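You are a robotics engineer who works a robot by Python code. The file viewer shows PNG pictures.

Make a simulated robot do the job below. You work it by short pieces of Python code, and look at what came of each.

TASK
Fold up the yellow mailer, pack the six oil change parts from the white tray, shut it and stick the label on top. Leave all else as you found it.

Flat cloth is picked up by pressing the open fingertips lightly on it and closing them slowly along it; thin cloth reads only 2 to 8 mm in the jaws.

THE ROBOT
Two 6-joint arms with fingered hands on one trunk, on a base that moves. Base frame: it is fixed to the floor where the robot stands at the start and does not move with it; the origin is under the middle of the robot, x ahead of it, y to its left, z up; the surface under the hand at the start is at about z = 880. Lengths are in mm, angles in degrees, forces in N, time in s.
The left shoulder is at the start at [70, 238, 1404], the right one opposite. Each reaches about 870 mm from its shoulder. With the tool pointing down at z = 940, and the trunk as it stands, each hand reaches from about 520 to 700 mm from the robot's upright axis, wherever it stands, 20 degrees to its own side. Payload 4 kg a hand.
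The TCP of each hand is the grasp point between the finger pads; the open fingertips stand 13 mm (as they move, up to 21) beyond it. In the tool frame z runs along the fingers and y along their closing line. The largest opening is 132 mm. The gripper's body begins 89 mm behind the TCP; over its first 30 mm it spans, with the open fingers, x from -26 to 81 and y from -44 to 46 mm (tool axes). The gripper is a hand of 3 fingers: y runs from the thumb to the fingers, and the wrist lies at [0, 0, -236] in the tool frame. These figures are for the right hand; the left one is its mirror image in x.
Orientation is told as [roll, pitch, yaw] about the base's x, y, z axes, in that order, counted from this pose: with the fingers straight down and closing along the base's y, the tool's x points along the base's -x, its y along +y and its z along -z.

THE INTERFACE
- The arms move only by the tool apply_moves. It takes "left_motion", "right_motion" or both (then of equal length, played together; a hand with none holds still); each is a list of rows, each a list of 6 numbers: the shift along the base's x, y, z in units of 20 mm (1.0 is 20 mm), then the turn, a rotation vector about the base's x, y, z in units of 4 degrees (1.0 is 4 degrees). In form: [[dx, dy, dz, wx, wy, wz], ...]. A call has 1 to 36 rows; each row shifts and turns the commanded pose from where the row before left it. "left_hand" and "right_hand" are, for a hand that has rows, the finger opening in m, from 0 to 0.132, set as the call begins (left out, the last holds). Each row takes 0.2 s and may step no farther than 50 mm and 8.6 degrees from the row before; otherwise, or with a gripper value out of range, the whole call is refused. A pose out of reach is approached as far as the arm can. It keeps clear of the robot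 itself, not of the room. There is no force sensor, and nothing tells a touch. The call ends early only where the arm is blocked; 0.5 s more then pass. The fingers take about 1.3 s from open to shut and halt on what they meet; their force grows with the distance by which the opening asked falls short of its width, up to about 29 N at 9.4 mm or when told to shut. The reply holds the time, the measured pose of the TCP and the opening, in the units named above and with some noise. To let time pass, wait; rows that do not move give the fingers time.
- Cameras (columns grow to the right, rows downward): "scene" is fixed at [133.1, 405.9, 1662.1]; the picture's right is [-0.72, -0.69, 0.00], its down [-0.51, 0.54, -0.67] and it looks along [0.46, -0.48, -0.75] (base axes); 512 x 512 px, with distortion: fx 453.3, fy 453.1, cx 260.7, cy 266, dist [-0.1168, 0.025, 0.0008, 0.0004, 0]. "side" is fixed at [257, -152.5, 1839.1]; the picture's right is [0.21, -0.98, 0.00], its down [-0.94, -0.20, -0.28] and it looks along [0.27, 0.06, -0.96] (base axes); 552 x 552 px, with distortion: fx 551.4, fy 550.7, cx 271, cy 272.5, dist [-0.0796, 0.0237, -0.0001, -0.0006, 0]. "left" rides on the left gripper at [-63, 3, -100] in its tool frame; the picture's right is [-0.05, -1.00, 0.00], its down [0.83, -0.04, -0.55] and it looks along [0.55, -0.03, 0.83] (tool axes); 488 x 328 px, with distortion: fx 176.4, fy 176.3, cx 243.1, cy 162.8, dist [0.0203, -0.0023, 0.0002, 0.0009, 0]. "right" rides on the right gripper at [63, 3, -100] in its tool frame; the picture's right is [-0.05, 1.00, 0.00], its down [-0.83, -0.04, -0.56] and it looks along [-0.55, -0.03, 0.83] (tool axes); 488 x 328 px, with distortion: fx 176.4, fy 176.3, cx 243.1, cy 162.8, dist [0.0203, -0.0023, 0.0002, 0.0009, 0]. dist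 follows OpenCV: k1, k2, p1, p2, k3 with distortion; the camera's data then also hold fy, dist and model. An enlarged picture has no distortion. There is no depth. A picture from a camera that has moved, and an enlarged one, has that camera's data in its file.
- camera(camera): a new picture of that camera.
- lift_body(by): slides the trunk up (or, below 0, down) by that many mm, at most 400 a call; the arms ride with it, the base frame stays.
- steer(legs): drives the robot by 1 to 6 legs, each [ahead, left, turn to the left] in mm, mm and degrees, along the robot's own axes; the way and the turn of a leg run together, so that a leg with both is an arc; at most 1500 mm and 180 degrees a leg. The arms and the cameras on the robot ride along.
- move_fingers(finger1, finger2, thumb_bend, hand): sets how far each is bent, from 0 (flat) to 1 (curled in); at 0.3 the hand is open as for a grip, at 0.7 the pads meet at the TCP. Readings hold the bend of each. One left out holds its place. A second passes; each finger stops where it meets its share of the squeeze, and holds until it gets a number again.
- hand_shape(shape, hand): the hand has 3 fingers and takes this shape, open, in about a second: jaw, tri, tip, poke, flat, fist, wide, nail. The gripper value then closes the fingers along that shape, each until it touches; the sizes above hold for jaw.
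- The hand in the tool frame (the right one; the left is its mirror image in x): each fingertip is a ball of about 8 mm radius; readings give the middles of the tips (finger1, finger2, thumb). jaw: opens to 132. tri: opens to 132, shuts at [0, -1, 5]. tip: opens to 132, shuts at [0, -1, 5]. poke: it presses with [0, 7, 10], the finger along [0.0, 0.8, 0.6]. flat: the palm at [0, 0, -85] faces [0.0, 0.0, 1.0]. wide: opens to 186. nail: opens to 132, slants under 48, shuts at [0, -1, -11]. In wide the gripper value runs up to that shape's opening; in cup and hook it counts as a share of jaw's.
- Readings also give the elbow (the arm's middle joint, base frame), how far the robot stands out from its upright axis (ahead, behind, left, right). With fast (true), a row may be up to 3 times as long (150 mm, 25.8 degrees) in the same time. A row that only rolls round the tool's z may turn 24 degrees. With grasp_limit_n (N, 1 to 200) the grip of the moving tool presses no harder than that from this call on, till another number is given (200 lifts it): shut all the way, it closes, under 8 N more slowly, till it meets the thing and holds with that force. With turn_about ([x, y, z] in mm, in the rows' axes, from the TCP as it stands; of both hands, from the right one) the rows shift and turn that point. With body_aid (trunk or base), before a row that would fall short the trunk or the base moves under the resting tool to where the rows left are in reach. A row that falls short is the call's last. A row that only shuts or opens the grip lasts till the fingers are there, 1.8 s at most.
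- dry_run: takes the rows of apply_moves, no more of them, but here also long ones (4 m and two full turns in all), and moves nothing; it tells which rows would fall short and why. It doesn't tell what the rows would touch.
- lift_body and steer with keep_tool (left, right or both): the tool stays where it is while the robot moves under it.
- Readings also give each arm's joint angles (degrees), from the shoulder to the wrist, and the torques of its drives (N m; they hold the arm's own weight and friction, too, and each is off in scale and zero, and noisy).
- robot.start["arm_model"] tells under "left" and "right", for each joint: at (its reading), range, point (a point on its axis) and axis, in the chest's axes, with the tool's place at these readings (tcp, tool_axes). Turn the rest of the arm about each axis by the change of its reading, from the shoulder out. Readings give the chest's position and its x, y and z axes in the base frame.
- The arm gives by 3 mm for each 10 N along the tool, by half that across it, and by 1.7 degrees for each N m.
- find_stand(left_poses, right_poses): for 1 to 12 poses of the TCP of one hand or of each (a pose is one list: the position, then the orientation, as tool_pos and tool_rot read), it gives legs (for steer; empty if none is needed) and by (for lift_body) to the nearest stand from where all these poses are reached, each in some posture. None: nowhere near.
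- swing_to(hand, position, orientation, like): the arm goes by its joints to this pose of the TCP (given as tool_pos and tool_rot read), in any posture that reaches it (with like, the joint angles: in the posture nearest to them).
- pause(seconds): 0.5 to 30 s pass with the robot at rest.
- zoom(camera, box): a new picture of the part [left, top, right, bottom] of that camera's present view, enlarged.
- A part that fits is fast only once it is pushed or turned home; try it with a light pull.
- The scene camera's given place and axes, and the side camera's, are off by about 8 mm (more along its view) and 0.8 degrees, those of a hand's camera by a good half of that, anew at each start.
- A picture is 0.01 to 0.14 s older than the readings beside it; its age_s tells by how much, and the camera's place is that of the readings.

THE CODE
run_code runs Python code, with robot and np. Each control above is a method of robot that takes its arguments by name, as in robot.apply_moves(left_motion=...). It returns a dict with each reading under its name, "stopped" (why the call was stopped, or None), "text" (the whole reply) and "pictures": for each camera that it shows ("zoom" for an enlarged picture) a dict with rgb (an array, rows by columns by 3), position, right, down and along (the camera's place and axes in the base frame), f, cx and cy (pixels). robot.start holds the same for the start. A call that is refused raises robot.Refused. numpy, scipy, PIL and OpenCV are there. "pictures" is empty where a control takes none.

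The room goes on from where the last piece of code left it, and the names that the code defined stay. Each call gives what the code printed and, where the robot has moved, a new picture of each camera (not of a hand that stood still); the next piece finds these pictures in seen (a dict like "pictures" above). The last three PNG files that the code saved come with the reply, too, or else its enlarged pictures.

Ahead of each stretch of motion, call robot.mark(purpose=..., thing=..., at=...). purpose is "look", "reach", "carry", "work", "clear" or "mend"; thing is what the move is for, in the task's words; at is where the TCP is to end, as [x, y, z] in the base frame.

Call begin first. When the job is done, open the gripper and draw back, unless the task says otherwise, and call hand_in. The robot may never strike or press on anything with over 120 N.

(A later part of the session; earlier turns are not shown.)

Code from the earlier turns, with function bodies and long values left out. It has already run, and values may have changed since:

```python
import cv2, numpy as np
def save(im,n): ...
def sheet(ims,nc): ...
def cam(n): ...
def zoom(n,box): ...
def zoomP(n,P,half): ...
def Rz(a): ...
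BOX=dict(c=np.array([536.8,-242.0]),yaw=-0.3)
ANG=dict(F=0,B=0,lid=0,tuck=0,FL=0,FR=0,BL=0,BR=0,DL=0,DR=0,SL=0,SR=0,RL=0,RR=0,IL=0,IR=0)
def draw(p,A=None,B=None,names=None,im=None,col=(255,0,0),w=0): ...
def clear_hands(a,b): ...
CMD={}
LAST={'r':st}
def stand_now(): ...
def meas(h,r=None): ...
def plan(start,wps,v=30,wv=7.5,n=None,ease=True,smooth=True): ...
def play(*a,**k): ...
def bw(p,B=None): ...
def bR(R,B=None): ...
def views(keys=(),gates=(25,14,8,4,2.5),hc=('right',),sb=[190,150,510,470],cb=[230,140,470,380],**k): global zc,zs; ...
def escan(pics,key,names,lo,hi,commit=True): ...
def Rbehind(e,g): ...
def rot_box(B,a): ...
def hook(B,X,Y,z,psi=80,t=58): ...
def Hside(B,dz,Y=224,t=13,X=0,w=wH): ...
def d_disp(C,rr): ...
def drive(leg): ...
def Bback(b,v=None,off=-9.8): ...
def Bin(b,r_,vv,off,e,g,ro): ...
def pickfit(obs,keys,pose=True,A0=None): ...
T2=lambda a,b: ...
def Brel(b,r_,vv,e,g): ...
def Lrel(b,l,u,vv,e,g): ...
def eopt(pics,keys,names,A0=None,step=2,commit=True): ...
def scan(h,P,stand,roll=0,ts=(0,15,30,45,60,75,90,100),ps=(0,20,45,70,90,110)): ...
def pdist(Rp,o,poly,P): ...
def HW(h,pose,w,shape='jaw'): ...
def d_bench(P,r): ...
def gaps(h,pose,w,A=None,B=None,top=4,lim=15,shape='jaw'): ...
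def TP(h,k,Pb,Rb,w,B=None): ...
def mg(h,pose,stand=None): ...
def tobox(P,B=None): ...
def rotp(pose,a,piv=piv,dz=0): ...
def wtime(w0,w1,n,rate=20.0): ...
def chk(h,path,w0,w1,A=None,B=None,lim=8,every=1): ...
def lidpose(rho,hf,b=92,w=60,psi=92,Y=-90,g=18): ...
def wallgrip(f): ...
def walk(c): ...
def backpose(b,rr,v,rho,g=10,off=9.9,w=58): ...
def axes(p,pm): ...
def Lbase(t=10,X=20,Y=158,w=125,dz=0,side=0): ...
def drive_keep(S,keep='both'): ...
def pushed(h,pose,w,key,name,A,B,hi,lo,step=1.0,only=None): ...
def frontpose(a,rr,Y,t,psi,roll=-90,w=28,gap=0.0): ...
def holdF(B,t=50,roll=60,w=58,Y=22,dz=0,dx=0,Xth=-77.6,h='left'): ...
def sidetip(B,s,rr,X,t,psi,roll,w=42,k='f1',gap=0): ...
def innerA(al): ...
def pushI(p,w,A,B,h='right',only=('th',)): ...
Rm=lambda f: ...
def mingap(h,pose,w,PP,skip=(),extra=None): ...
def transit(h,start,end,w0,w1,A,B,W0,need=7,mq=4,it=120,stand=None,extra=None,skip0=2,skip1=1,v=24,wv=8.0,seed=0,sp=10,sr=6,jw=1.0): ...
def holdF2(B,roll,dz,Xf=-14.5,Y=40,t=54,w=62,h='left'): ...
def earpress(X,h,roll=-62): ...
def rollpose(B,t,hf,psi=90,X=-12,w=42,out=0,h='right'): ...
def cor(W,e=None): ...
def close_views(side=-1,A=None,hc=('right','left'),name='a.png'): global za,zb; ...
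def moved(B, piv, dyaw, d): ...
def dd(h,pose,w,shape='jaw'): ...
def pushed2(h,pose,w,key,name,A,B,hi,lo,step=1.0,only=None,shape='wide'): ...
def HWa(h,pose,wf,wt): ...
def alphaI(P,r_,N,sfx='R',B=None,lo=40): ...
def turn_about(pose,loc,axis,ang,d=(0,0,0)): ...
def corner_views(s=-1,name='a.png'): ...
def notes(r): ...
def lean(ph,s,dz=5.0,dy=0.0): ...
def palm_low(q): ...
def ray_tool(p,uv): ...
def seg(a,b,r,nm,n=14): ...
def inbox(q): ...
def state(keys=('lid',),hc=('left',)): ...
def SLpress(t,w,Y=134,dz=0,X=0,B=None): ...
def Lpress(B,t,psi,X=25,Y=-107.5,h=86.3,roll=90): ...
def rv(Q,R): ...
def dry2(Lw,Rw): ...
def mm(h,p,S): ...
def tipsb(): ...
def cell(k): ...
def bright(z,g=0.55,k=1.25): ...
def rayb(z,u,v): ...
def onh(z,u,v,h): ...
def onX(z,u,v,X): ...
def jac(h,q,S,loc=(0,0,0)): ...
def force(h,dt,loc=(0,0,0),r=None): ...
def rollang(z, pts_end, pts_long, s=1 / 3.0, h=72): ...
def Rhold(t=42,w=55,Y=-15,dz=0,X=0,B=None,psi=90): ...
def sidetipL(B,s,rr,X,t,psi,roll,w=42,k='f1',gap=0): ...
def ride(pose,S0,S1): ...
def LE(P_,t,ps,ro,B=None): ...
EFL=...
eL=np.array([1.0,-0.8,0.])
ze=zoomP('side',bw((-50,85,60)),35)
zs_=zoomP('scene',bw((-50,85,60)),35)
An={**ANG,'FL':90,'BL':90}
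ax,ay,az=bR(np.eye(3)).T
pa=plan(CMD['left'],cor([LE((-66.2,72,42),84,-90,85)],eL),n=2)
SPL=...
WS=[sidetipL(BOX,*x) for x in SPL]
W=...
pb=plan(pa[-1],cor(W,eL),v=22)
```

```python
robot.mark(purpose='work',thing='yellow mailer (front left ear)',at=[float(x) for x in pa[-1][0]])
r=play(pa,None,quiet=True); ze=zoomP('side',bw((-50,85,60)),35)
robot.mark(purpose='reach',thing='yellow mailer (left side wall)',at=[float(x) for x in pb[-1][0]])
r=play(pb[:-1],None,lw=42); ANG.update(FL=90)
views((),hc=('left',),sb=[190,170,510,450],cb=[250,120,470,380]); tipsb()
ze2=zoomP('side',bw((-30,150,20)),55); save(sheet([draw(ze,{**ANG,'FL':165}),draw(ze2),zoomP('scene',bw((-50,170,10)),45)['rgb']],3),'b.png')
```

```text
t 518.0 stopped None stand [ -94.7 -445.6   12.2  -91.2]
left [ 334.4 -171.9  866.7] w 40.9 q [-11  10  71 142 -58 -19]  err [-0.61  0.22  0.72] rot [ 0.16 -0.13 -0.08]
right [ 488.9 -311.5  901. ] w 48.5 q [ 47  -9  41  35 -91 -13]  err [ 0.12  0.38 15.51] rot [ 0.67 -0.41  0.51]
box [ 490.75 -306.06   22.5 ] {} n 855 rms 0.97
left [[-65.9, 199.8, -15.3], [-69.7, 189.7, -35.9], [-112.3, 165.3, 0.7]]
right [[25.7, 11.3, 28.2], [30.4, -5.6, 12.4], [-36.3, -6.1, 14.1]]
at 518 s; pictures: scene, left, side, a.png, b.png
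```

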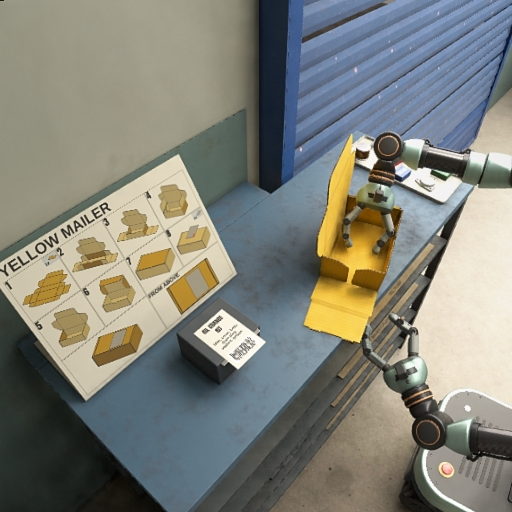

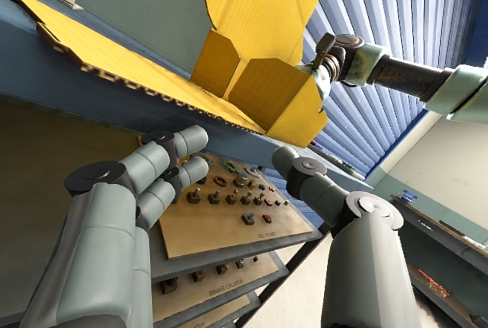

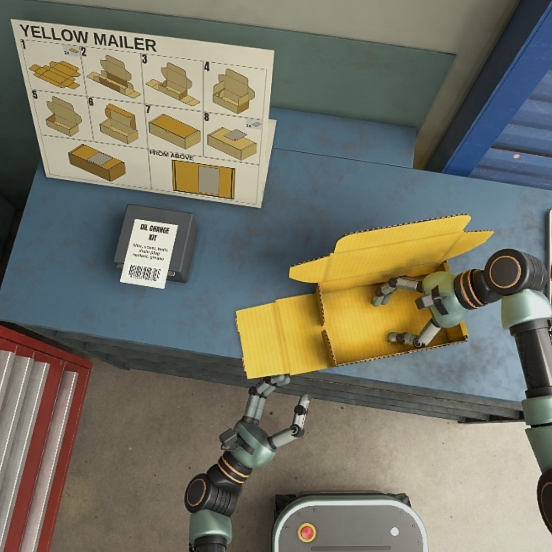

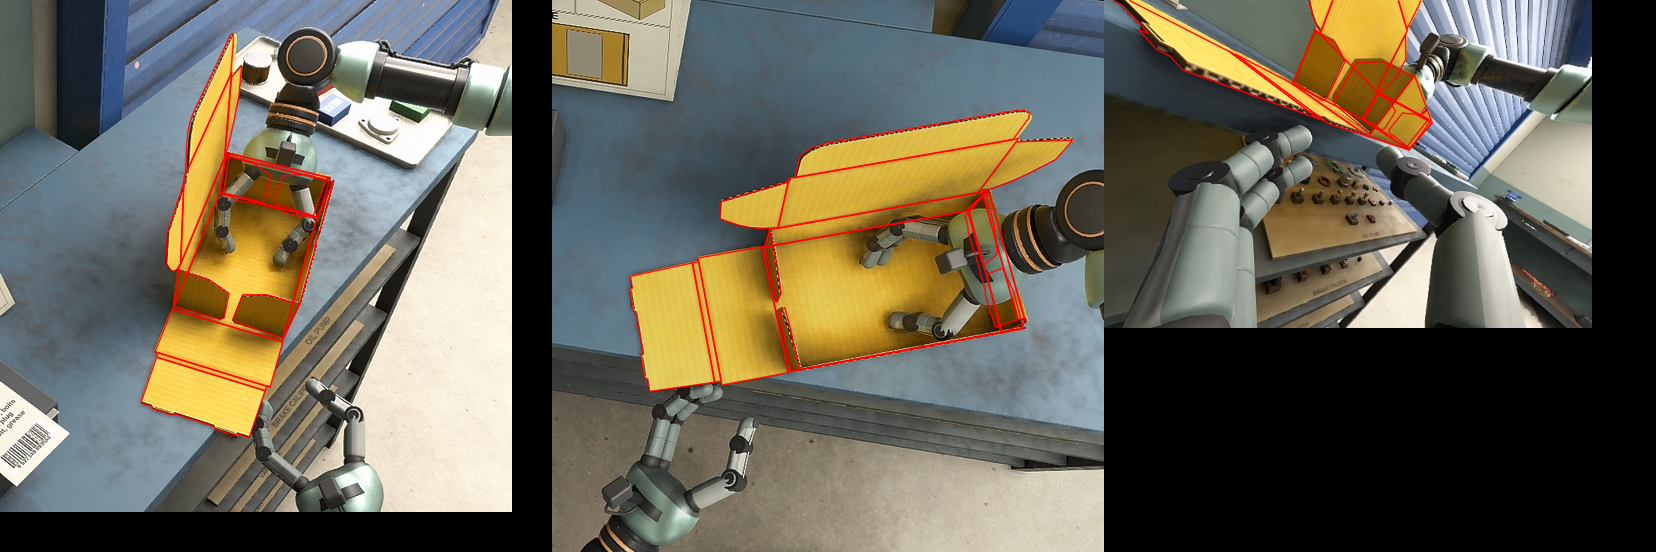

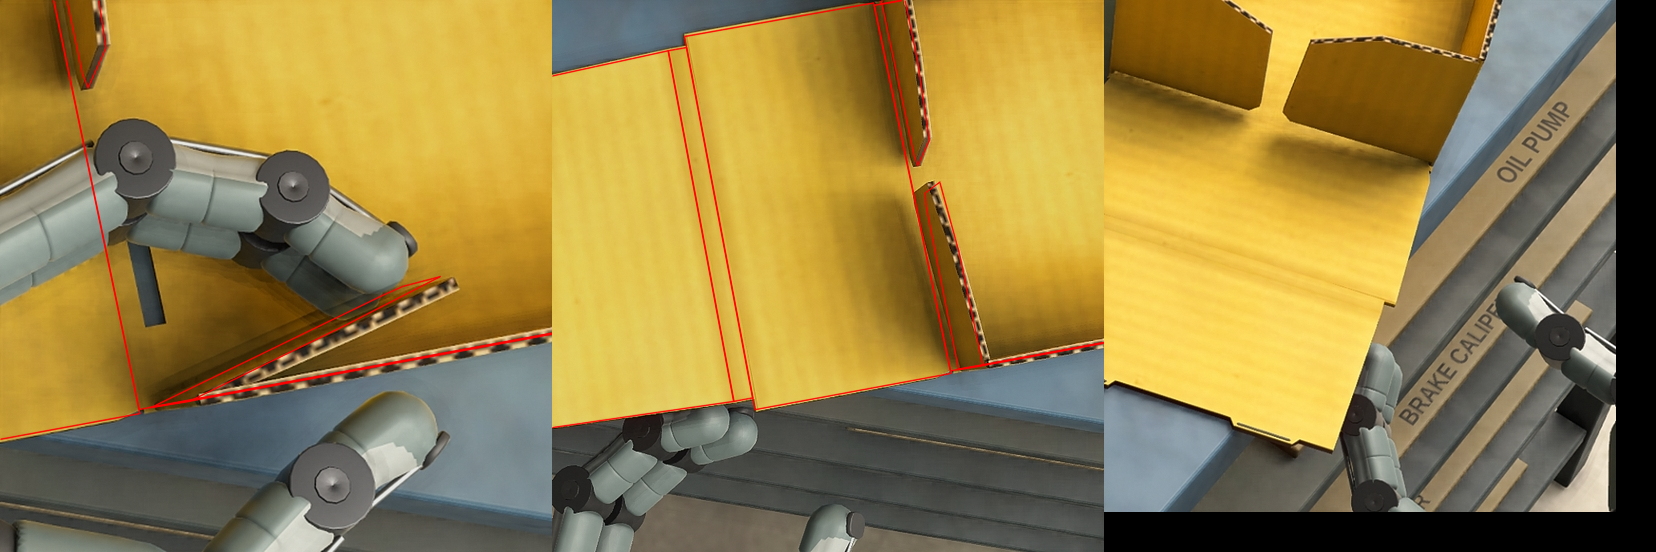

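```python
ANG.update(FL=88,BL=90,B=88.5); An=dict(ANG); WJ=23
SPL=[(0,86,-57,102,48,-62,WJ,'f1',6),(6,85,-57,101,49,-62,WJ),(16,80,-57,100,50,-62,WJ),(32,70,-57,97,54,-64,WJ),(48,62,-56,95,61,-64,WJ),(63,57,-53,94,71,-62,WJ),(78,55,-46,93,84,-52,WJ),(86,55,-36,93,90,-30,WJ,'f1',1),(89.5,56,-30,91,90,-8,WJ,'f1',1)]
WS=[sidetipL(BOX,*x) for x in SPL]
for x,p in zip(SPL,WS): print(x[:3],mg('left',p)[0],gaps('left',p,WJ,{**An,'SL':x[0]},None,4,10))
ROL=[(86,58,90),(72,59,90),(57,59,90),(43,58,90),(31,55,90),(24,48,90),(21,40,90),(20,32,90)]
for x in ROL:
    p=rollpose(BOX,*x,X=-42,w=WJ,h='left'); al,nm,u,A_=pushI(p,WJ,An,BOX,h='left')
    print(x,mg('left',p)[0],al,nm,u,gaps('left',p,WJ,A_,BOX,5,14),clear_hands(('left',*p,WJ),('right',*meas('right'),48)),[g for g in gaps('right',meas('right'),48,A_,BOX,12,60) if g[1]=='IL'])
```

```text
(0, 86, -57) 22 [(3.5, 'bench', 'f1tip'), (6.0, 'IL', 'f1tip', 9, 57), (8.8, 'RL', 'f1tip', 16, 57)]
(6, 85, -57) 24 [(0.0, 'IL', 'f1tip', 8, 57), (3.3, 'RL', 'f1tip', 15, 57), (3.3, 'bench', 'f1tip'), (8.5, 'SL', 'f1tip', 84, 57)]
(16, 80, -57) 27 [(-0.0, 'IL', 'f1tip', 3, 56), (0.7, 'RL', 'f1tip', 10, 57), (3.9, 'bench', 'f2tip'), (4.5, 'SL', 'f1tip', 79, 56)]
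(32, 70, -57) 35 [(0.0, 'RL', 'f1tip', 0, 56), (0.0, 'SL', 'f1tip', 69, 56), (1.8, 'IL', 'f1tip', -6, 56), (3.1, 'bench', 'f2tip')]
(48, 62, -56) 37 [(0.0, 'SL', 'f1tip', 62, 55), (2.1, 'bench', 'f2'), (2.5, 'RL', 'f1tip', -7, 55), (7.4, 'IL', 'f1tip', -14, 55)]
(63, 57, -53) 38 [(-0.0, 'SL', 'f1tip', 57, 52), (5.5, 'bench', 'f2'), (6.0, 'RL', 'f1tip', -12, 53)]
(78, 55, -46) 35 [(0.0, 'SL', 'f1tip', 54, 45), (5.6, 'bench', 'f2'), (7.6, 'RL', 'f1tip', -14, 45)]
(86, 55, -36) 27 [(1.0, 'IL', 'thtip', 7, 66), (1.0, 'SL', 'f1tip', 54, 35), (3.2, 'RL', 'thtip', 14, 66), (6.1, 'FL', 'f1tip', 35, 51)]
(89.5, 56, -30) 28 [(1.0, 'SL', 'f2tip', 52, 53), (1.3, 'IL', 'thtip', 17, 47), (2.5, 'FL', 'f1tip', 41, 52), (7.4, 'RL', 'f1tip', -13, 29)]
(86, 58, 90) 30 6.0 thtip 19 [(-0.2, 'IL', 'thtip', 19, 42), (0.0, 'SL', 'f2tip', 56, 54), (1.1, 'FL', 'f1tip', 41, 53), (6.3, 'RL', 'f1tip', -13, 29), (11.5, 'F', 'f2tip', 55, -123)] ('f1tip-f1tip', 110.9) []
(72, 59, 90) 30 30.0 thtip 17 [(-0.2, 'IL', 'thtip', 17, 42), (0.0, 'SL', 'f2tip', 57, 53), (1.1, 'FL', 'f1tip', 41, 54), (5.5, 'RL', 'f2tip', -14, 53), (11.5, 'F', 'f2tip', 56, -123)] ('f1tip-f1tip', 111.1) []
(57, 59, 90) 24 59.0 thtip 15 [(-0.0, 'IL', 'thtip', 15, 41), (0.0, 'SL', 'f2tip', 57, 54), (1.1, 'FL', 'f1tip', 41, 54), (5.5, 'RL', 'f1tip', -15, 29), (11.5, 'F', 'f2tip', 56, -123)] ('f1tip-f1tip', 111.1) []
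(43, 58, 90) 14 87.0 thtip 14 [(-0.3, 'IL', 'thtip', 14, 42), (0.1, 'SL', 'f2tip', 56, 54), (1.1, 'FL', 'f1tip', 41, 53), (6.3, 'RL', 'f2tip', -15, 54), (11.5, 'F', 'f2tip', 55, -123)] ('th-cam', 100.3) [(39.1, 'IL', 'f1', 104, -41)]
(31, 55, 90) 6 115.0 thtip 15 [(-0.1, 'IL', 'thtip', 15, 41), (0.0, 'SL', 'f1tip', 53, 29), (1.1, 'FL', 'f1tip', 41, 50), (8.2, 'RL', 'thtip', 24, 41), (11.3, 'F', 'f2tip', 52, -123)] ('th-cam', 94.3) [(25.6, 'IL', 'f1tip', 105, -26)]
(24, 48, 90) 3 138.0 thtip 18 [(-0.1, 'IL', 'thtip', 18, 41), (0.0, 'SL', 'f2tip', 46, 53), (1.1, 'FL', 'f1tip', 40, 43), (10.8, 'F', 'f2tip', 45, -123), (11.2, 'RL', 'thtip', 25, 41)] ('thtip-thtip', 87.5) [(39.1, 'IL', 'f1tip', 95, -26)]
(21, 40, 90) 3 150.0 thtip 24 [(-0.3, 'IL', 'thtip', 24, 42), (0.0, 'SL', 'f1tip', 38, 29), (1.2, 'FL', 'f1tip', 40, 35), (10.2, 'F', 'f2tip', 37, -123)] ('thtip-thtip', 82.4) [(52.7, 'IL', 'f1tip', 83, -26)]
(20, 32, 90) 4 157.0 thtip 30 [(-0.3, 'IL', 'thtip', 30, 41), (0.0, 'SL', 'f1tip', 30, 29), (1.2, 'FL', 'f1tip', 39, 27), (9.7, 'F', 'f2tip', 29, -123)] ('th-thtip', 78.4) []
at 518 s; pictures: none, as the robot has not moved
```

```python
eL=np.array([0.5,-0.5,-0.3])
WSc=cor(WS,eL)
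p=plan(CMD['left'],WSc[:1],n=3,ease=False)+plan(WSc[0],WSc[1:6],v=11,wv=5)
robot.mark(purpose='work',thing='yellow mailer (left side wall)',at=[float(x) for x in WSc[-1][0]])
r=play(p,None,lw=WJ); ANG.update(SL=62)
views((),hc=('left',),sb=[190,170,510,450],cb=[250,120,470,380],commit=False); tipsb()
```

```text
t 521.1 stopped None stand [ -94.6 -445.6   12.2  -91.5]
left [ 363.6 -201.   926.3] w 22.1 q [ -2  16  80 116 -65  13]  err [-1.5   1.08  0.42] rot [-0.06  0.29  0.05]
right [ 489.1 -311.6  901.2] w 48.0 q [ 47  -9  40  35 -91 -13]  err [ 0.32  0.28 15.71] rot [ 0.75 -0.18  0.44]
box [ 491.01 -307.51   22.67] {} n 696 rms 1.11
left [[-56.0, 148.4, 47.8], [-64.2, 143.5, 26.4], [-92.6, 136.1, 56.6]]
right [[25.9, 11.0, 28.4], [30.5, -5.8, 12.5], [-36.2, -6.2, 14.4]]
at 521 s; pictures: scene, left, side, a.png
```

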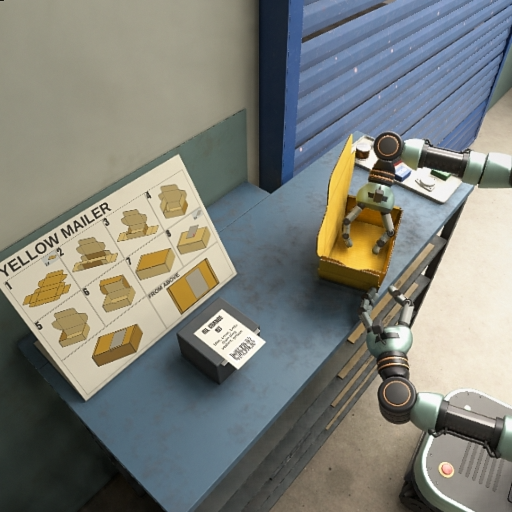

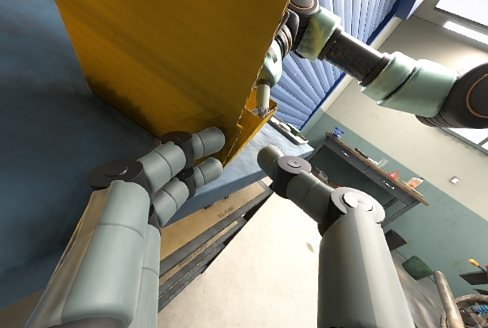

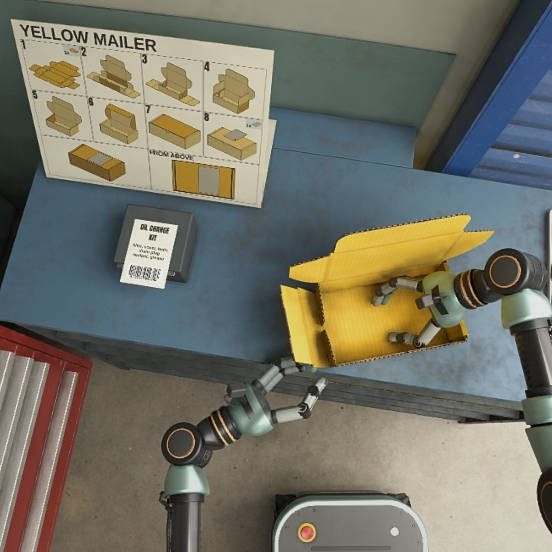

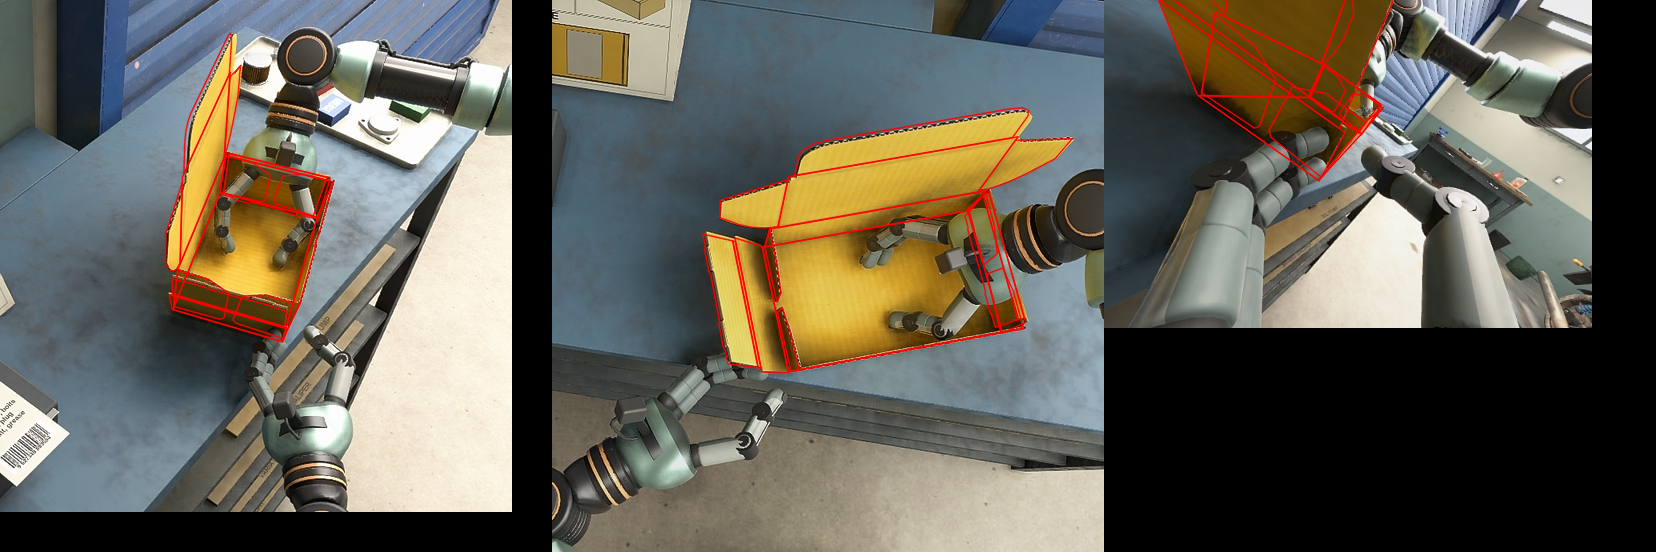

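```python
eL=np.array([1.5,-1.0,-0.3])
WSc=cor(WS,eL)
def RP(t,hf,pre=0,X=-42): 
    p=rollpose(BOX,t,hf,90,X=X,w=WJ,out=-pre,h='left'); return (p[0]+eL,p[1])
p=plan(CMD['left'],WSc[6:]+[RP(84,58,3.5)],v=11,wv=6.5)
robot.mark(purpose='work',thing='yellow mailer (left side wall)',at=[float(x) for x in p[-1][0]])
r=play(p,None); ANG.update(SL=90,RL=4,IL=3); tipsb()
tqL=np.array(r['left_joint torques'])
close_views(1)
save(sheet([zoomP('side',bw((62,110,70)),20)['rgb'],zoomP('side',bw((-66,110,70)),20)['rgb'],zoom('right',[170,0,350,120])['rgb']],3),'b.png')
```

```text
t 524.4 stopped None stand [ -94.6 -445.5   12.3  -90.1]
left [ 405.4 -205.3  956.2] w 23.5 q [ 17  16  69  99 -85  88]  err [-1.2   4.77 -2.09] rot [ 0.41  0.06 -0.2 ]
right [ 491.2 -311.   901.7] w 48.5 q [ 47  -9  41  35 -90 -13]  err [ 2.42  0.88 16.21] rot [ 0.46 -0.47 -0.13]
left [[-28.1, 122.8, 56.2], [-52.3, 123.1, 55.1], [-39.7, 118.7, 95.7]]
right [[28.2, 10.5, 28.9], [32.7, -6.4, 13.1], [-34.0, -6.2, 14.8]]
at 524 s; pictures: scene, left, side, a.png, b.png
```

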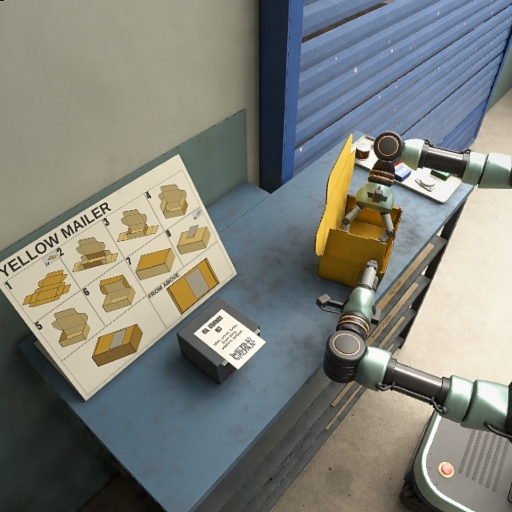

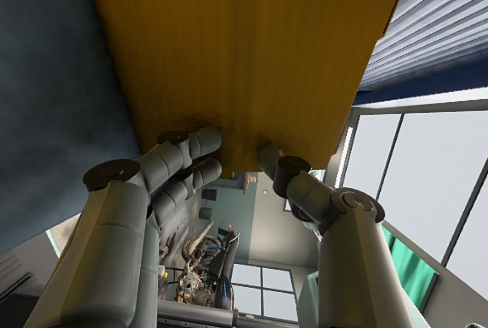

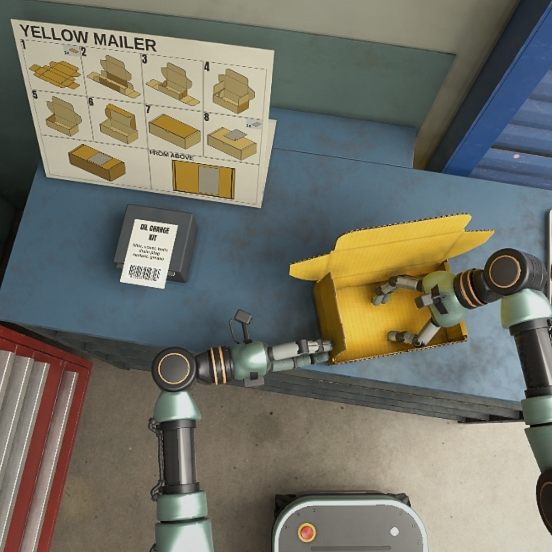

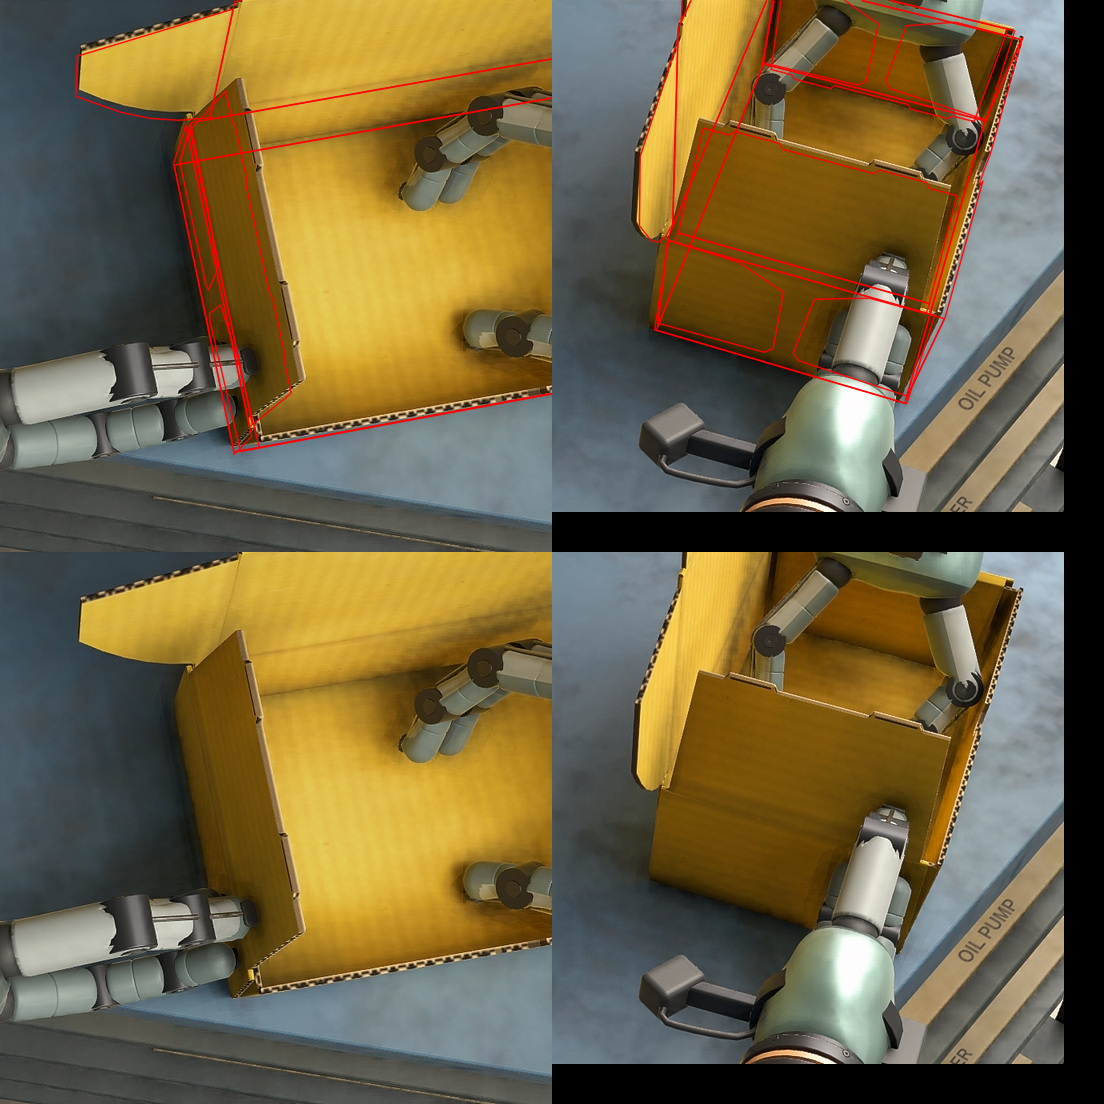

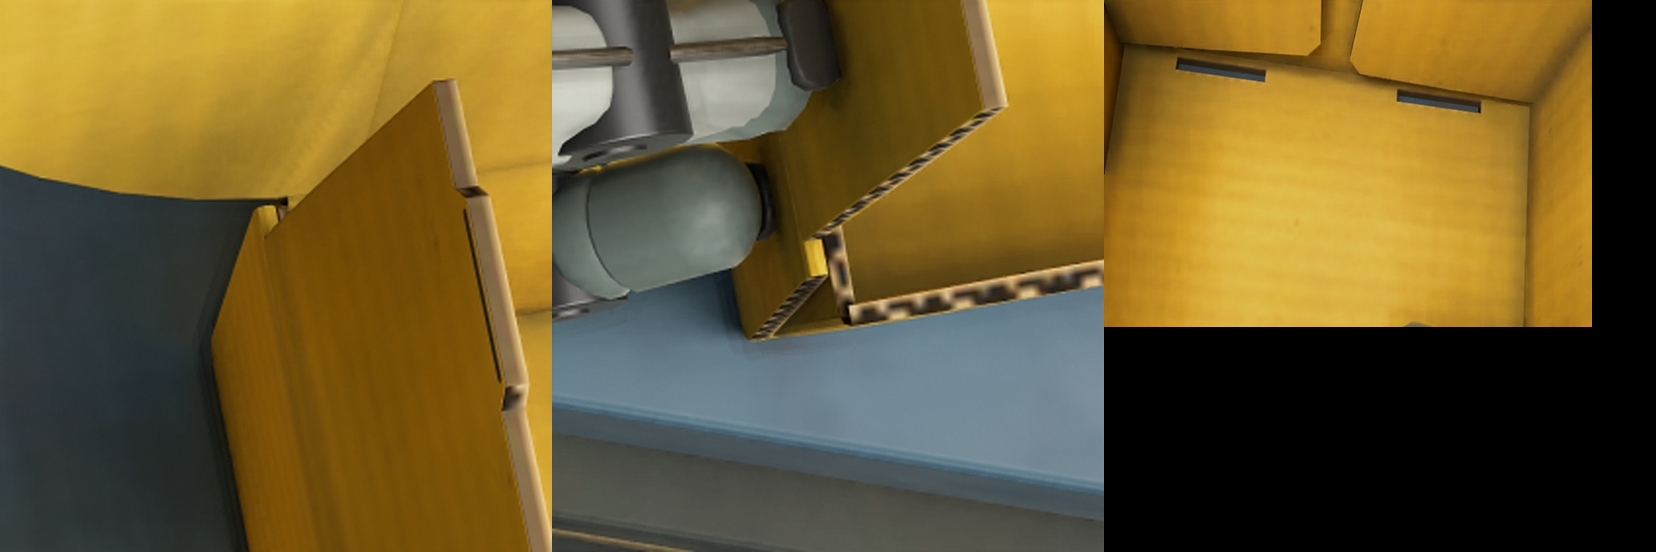

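```python
ANG.update(RL=8,IL=6)
views((),hc=('left',),sb=[190,170,510,450],cb=[250,120,470,380])
eL=np.array([1.0,-1.0,1.0])
p=plan(CMD['left'],[RP(72,59,4.5),RP(57,59,5.5),RP(44,58,6.5),RP(34,56,7.5)],v=10,wv=5.5)
print([mg('left',x)[0] for x in p])
robot.mark(purpose='work',thing='yellow mailer (roll the left inner wall down)',at=[float(x) for x in p[-1][0]])
r=play(p,None); ANG.update(RL=60,IL=48); tipsb(); print(r['left_fingertips'])
close_views(1)
save(sheet([zoomP('side',bw((62,110,70)),20)['rgb'],zoomP('side',bw((-66,110,70)),20)['rgb'],zoom('left',[150,40,340,240])['rgb']],3),'b.png')
```

```text
box [ 493.23 -307.88   22.08] {} n 594 rms 1.17
[30, 30, 29, 28, 26, 24, 22, 19, 15, 12, 9, 8]
t 527.3 stopped None stand [ -94.6 -445.6   12.2  -90.1]
left [ 415.1 -226.6  954.4] w 25.9 q [  25    0   92   35 -107  113]  err [-1.94  3.73  2.04] rot [0.19 0.08 0.22]
right [ 494.9 -312.4  900.9] w 49.0 q [ 46  -9  41  35 -90 -13]  err [ 6.12 -0.52 15.41] rot [ 0.51 -0.71 -0.12]
left [[-29.6, 119.2, 57.9], [-53.9, 119.3, 57.3], [-42.2, 84.5, 83.3]]
right [[29.4, 10.7, 28.2], [34.1, -6.3, 12.4], [-33.8, -6.3, 13.9]]
[[-12.3, 21.1, 5.5], [12.0, 21.6, 5.9], [0.4, -21.8, 3.7]]
at 528 s; pictures: scene, left, side, a.png, b.png
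```

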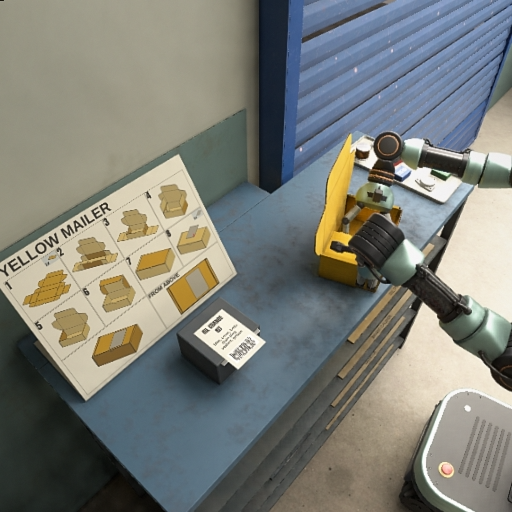

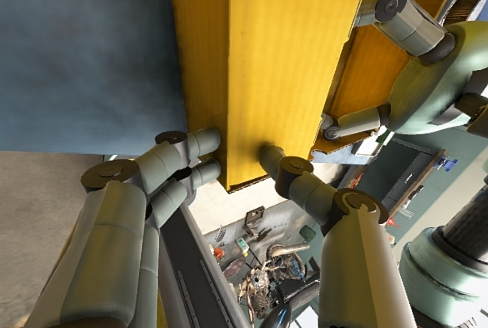

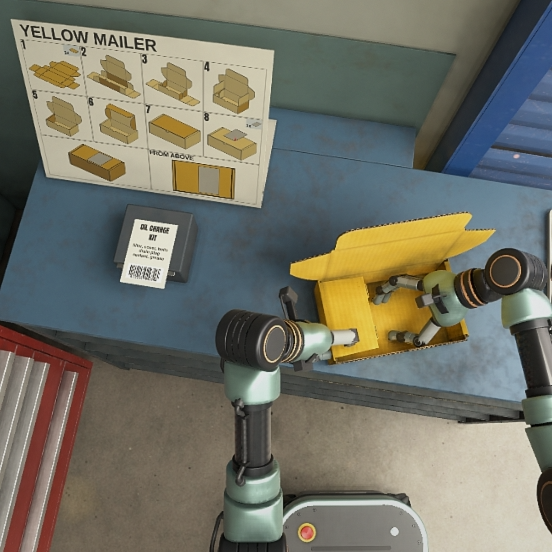

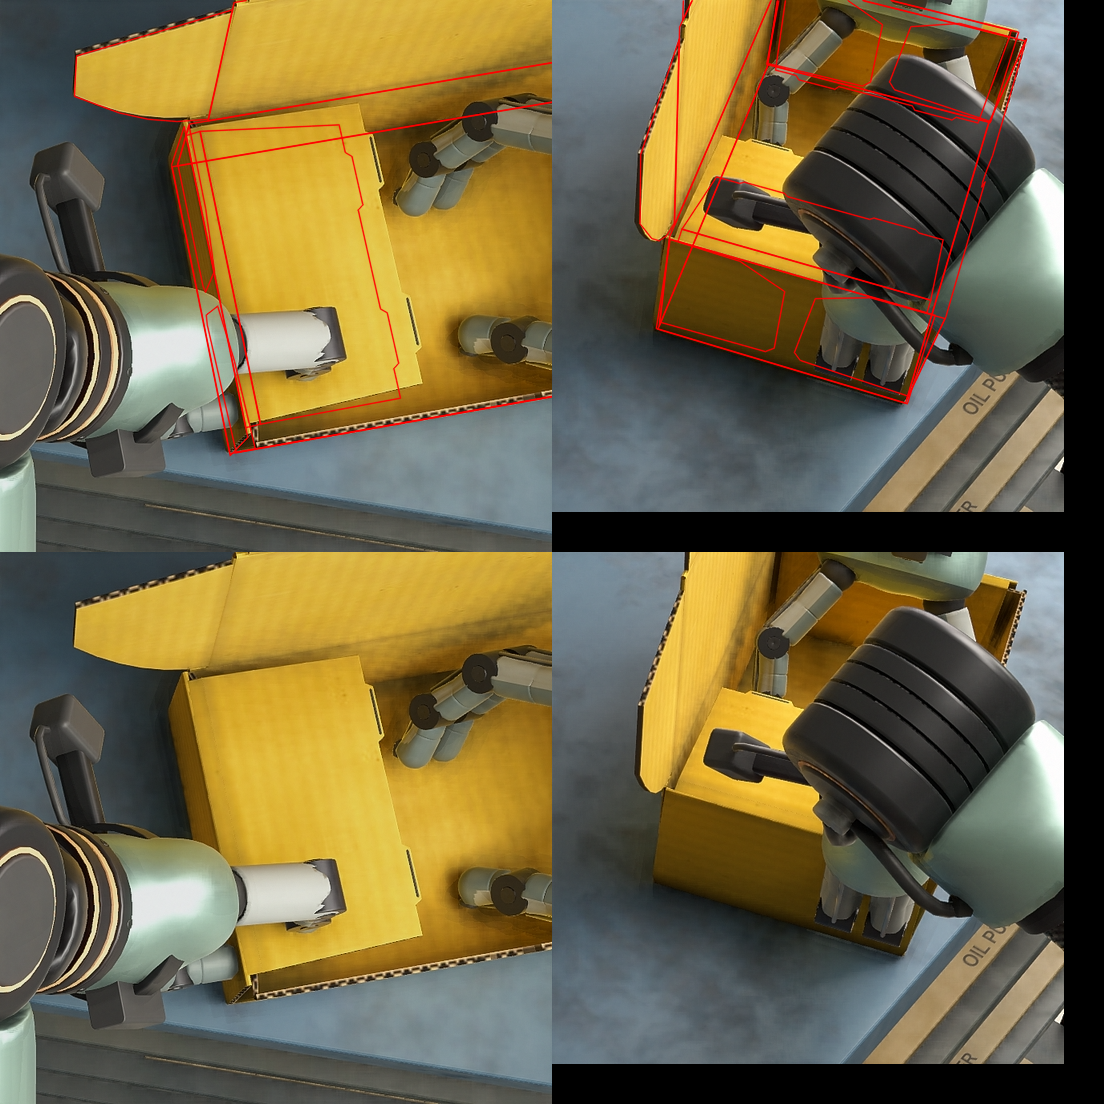

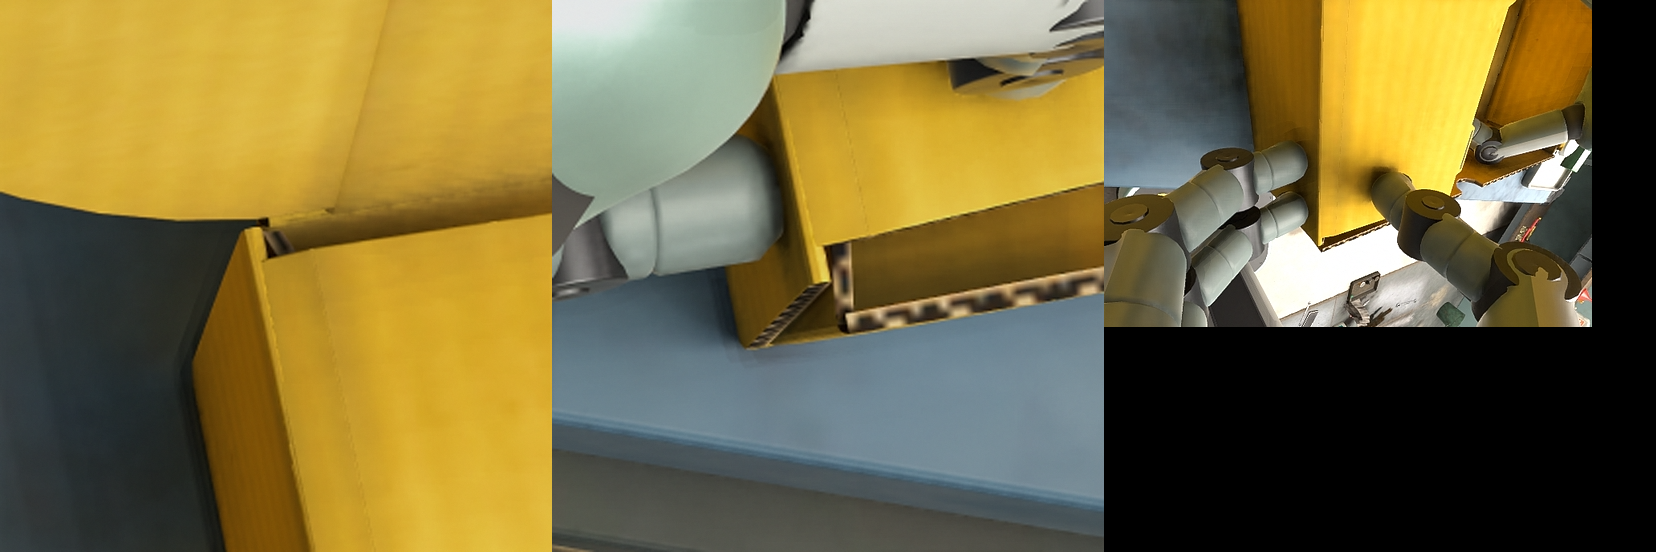

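```python
ANG.update(RL=88,IL=3)
views((),hc=('left',),sb=[190,170,510,450],cb=[250,120,470,380])
p=plan(CMD['left'],[RP(31,49,7.5),RP(29,41,8.5),RP(28,33,9.5)],v=6,wv=5.5)
print([mg('left',x)[0] for x in p])
robot.mark(purpose='work',thing='yellow mailer (roll the left inner wall down)',at=[float(x) for x in p[-1][0]])
r=play(p,None); ANG.update(RL=92,IL=55); tipsb(); print(r['left_fingertips'])
close_views(1)
save(sheet([zoomP('side',bw((62,110,70)),20)['rgb'],zoomP('side',bw((-66,110,70)),20)['rgb'],zoom('left',[150,0,340,200])['rgb']],3),'b.png')
```

```text
box [ 493.87 -306.69   22.02] {} n 538 rms 1.13
[8, 7, 7, 7, 8, 8]
t 529.3 stopped None stand [ -94.6 -445.5   12.3  -91.8]
left [ 417.  -227.2  945.3] w 29.2 q [  26   -3   91   26 -108  111]  err [-2.08  5.11 17.47] rot [-0.26 -0.97 -0.12]
right [ 491.5 -312.6  900.2] w 47.7 q [ 48  -9  39  35 -90 -13]  err [ 2.72 -0.72 14.71] rot [ 0.17 -0.39  0.27]
left [[-29.5, 118.0, 52.3], [-52.3, 117.5, 50.5], [-41.4, 84.0, 73.3]]
right [[25.0, 11.2, 27.2], [30.8, -6.1, 12.0], [-36.6, -5.5, 13.0]]
[[-11.7, 19.8, 4.0], [11.1, 20.1, 5.5], [-0.2, -20.2, 1.7]]
at 529 s; pictures: scene, left, side, a.png, b.png
```

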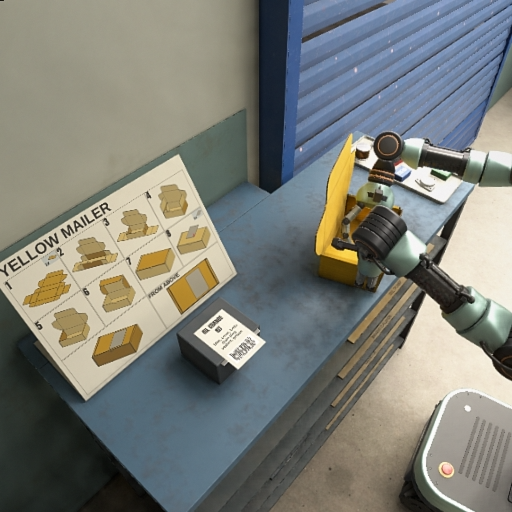

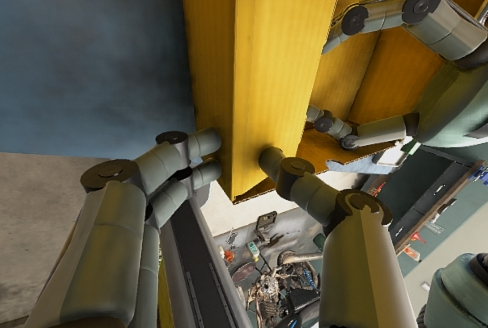

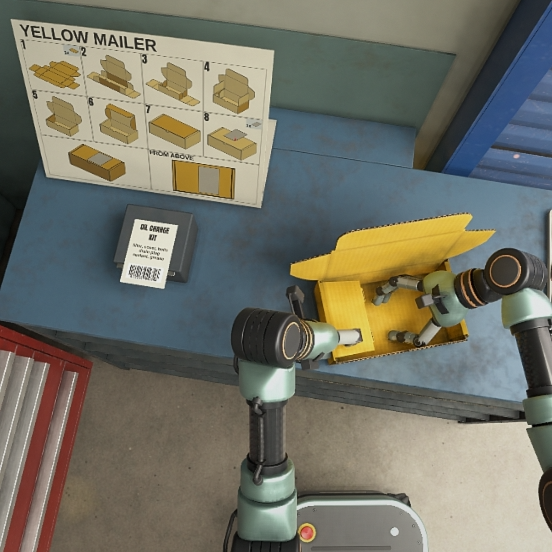

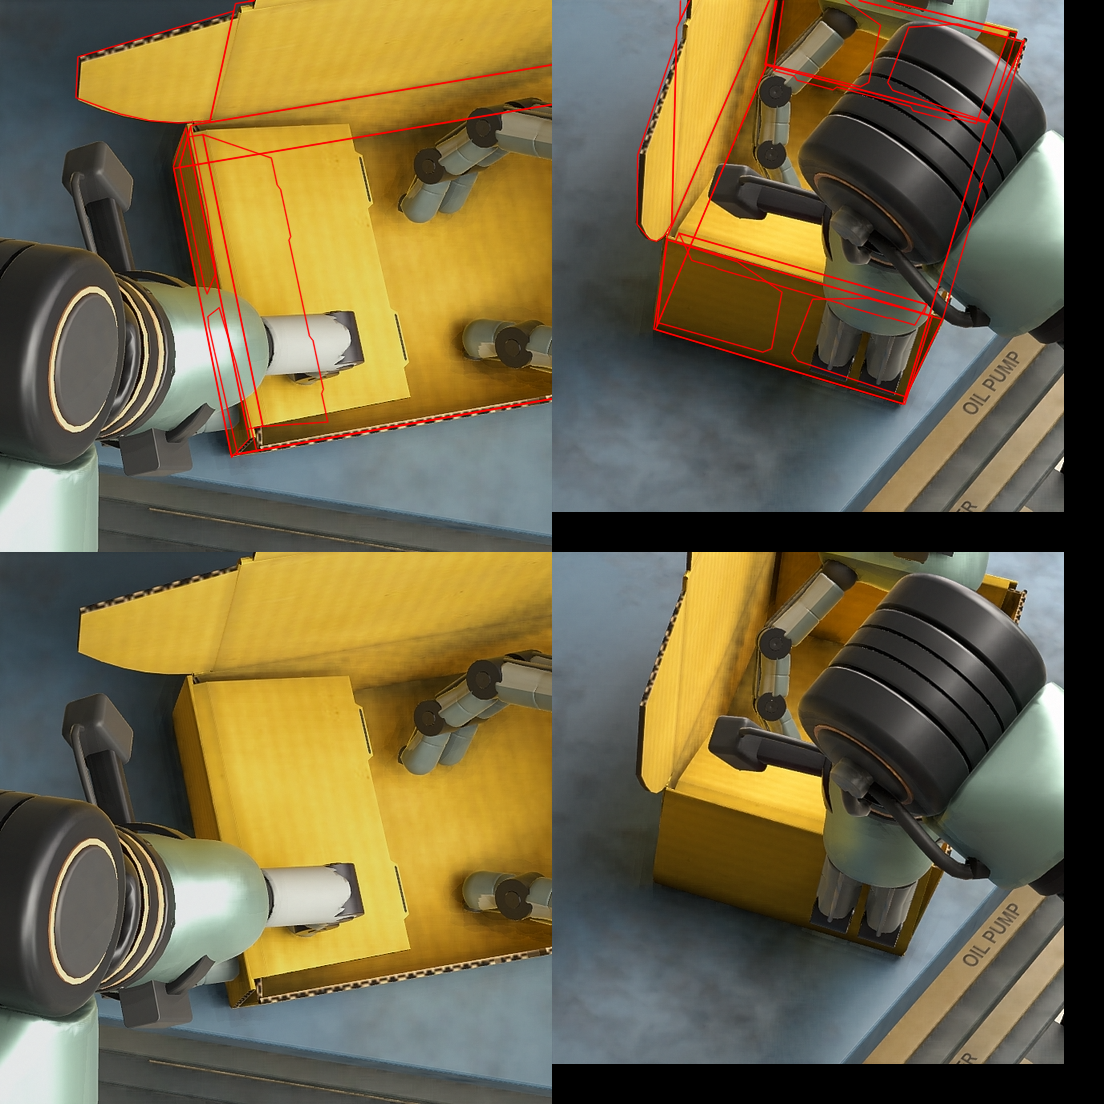

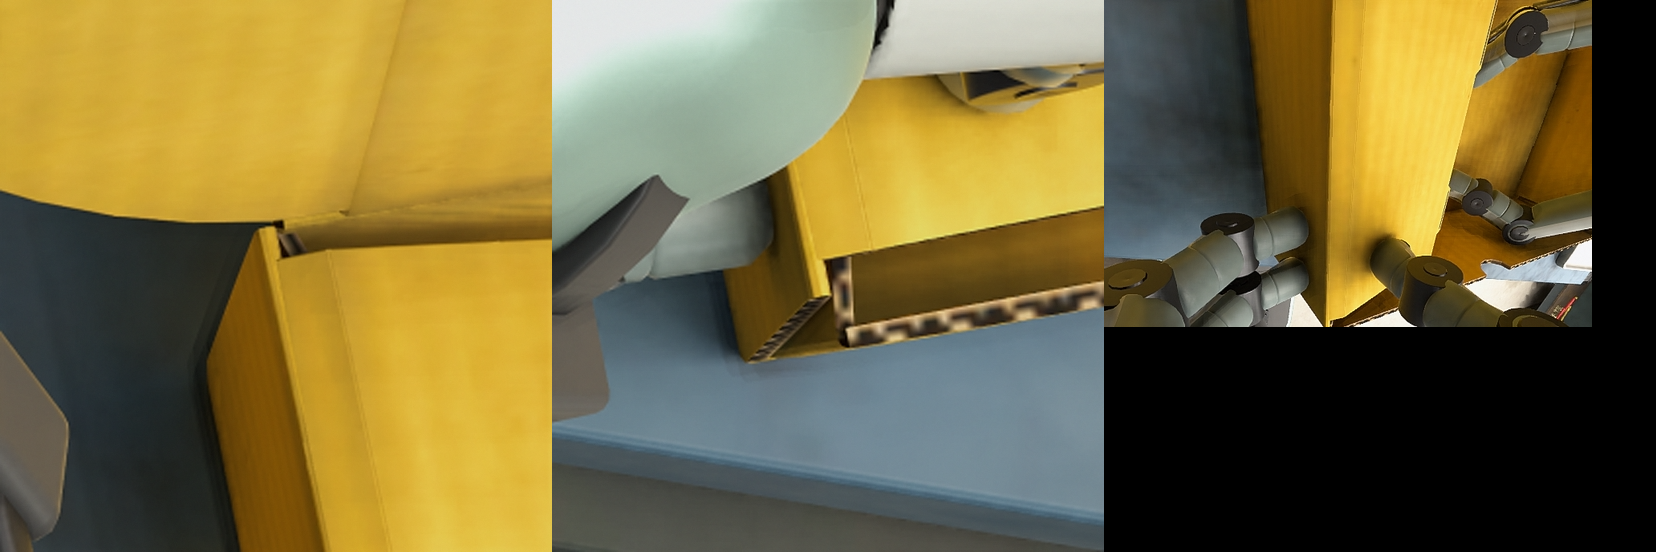

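```python
zr=cam('right'); z1=zoom('right',[150,0,370,110]); z2=zoom('left',[200,150,320,230]); z3=zoomP('scene',bw((64,108,68)),16)
save(sheet([bright(zr,0.7,1.1),bright(z1,0.6,1.2),bright(z2,0.7,1.1),z3['rgb']],2),'a.png')
print(LAST['r']['left_joint torques'],LAST['r']['left_bend'],tqL)
print(np.round(jac('left',np.array(LAST['r']['left_joint angles']),stand_now()),2))
```

```text
[0.39, -2.59, -0.88, -3.12, -0.74, 1.38, 0.1] [0.63, 0.63, 0.61] [ 8.78  2.43 -0.9   5.83  2.13 -0.04  0.14]
[[ 0.36  0.08  0.48]
 [-0.06  0.54 -0.12]
 [ 0.    0.    0.  ]
 [ 0.09  0.03  0.32]
 [-0.01 -0.2   0.1 ]
 [ 0.23  0.01  0.04]
 [ 0.    0.    0.  ]]
at 529 s; pictures: a.png
```

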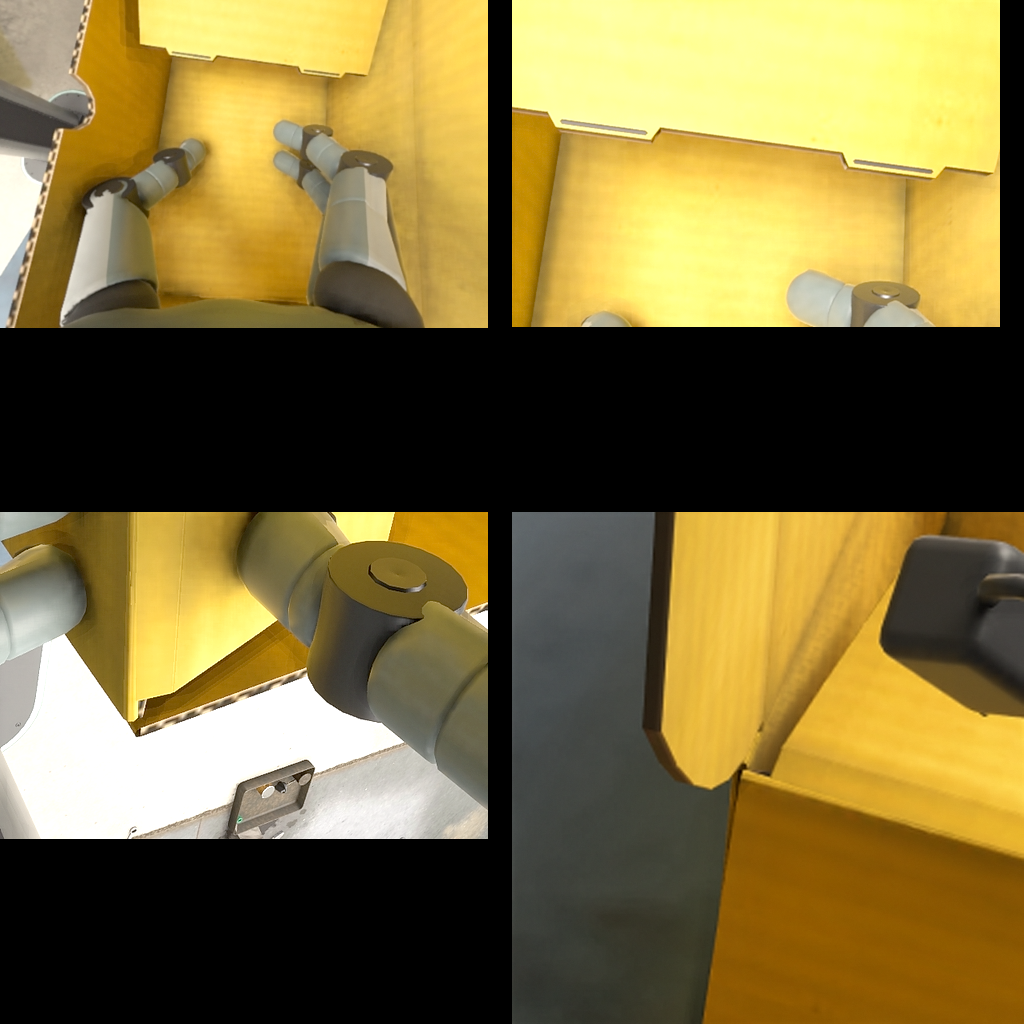

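```python
p=plan(CMD['left'],[RP(26.5,25,11)],n=3)
print([mg('left',x)[0] for x in p])
r=play(p,None); tipsb(); print(r['left_fingertips'],r['left_joint torques'])
close_views(1)
save(sheet([zoomP('side',bw((62,110,70)),20)['rgb'],zoomP('side',bw((-66,110,70)),20)['rgb'],zoom('left',[150,0,340,230])['rgb']],3),'b.png')
```

```text
[8, 8, 8]
t 530.2 stopped None stand [ -94.6 -445.5   12.3  -91.4]
left [ 418.5 -227.5  943.4] w 30.8 q [  26   -4   90   24 -108  110]  err [-1.27  6.52 23.98] rot [-0.52 -1.93 -0.24]
right [ 491.6 -312.8  900.5] w 47.3 q [ 48  -9  39  35 -90 -13]  err [ 2.82 -0.92 15.01] rot [ 0.26 -0.7   0.11]
left [[-28.1, 117.3, 50.8], [-50.8, 116.9, 48.7], [-40.9, 83.2, 72.2]]
right [[25.1, 10.9, 27.7], [30.1, -5.5, 11.3], [-36.6, -5.7, 13.1]]
[[-11.7, 19.8, 4.0], [11.1, 20.1, 5.5], [0.4, -20.5, 0.6]] [-4.69, -3.32, -0.35, -6.3, -1.68, 1.22, 0.15]
at 530 s; pictures: scene, side, a.png, b.png
```

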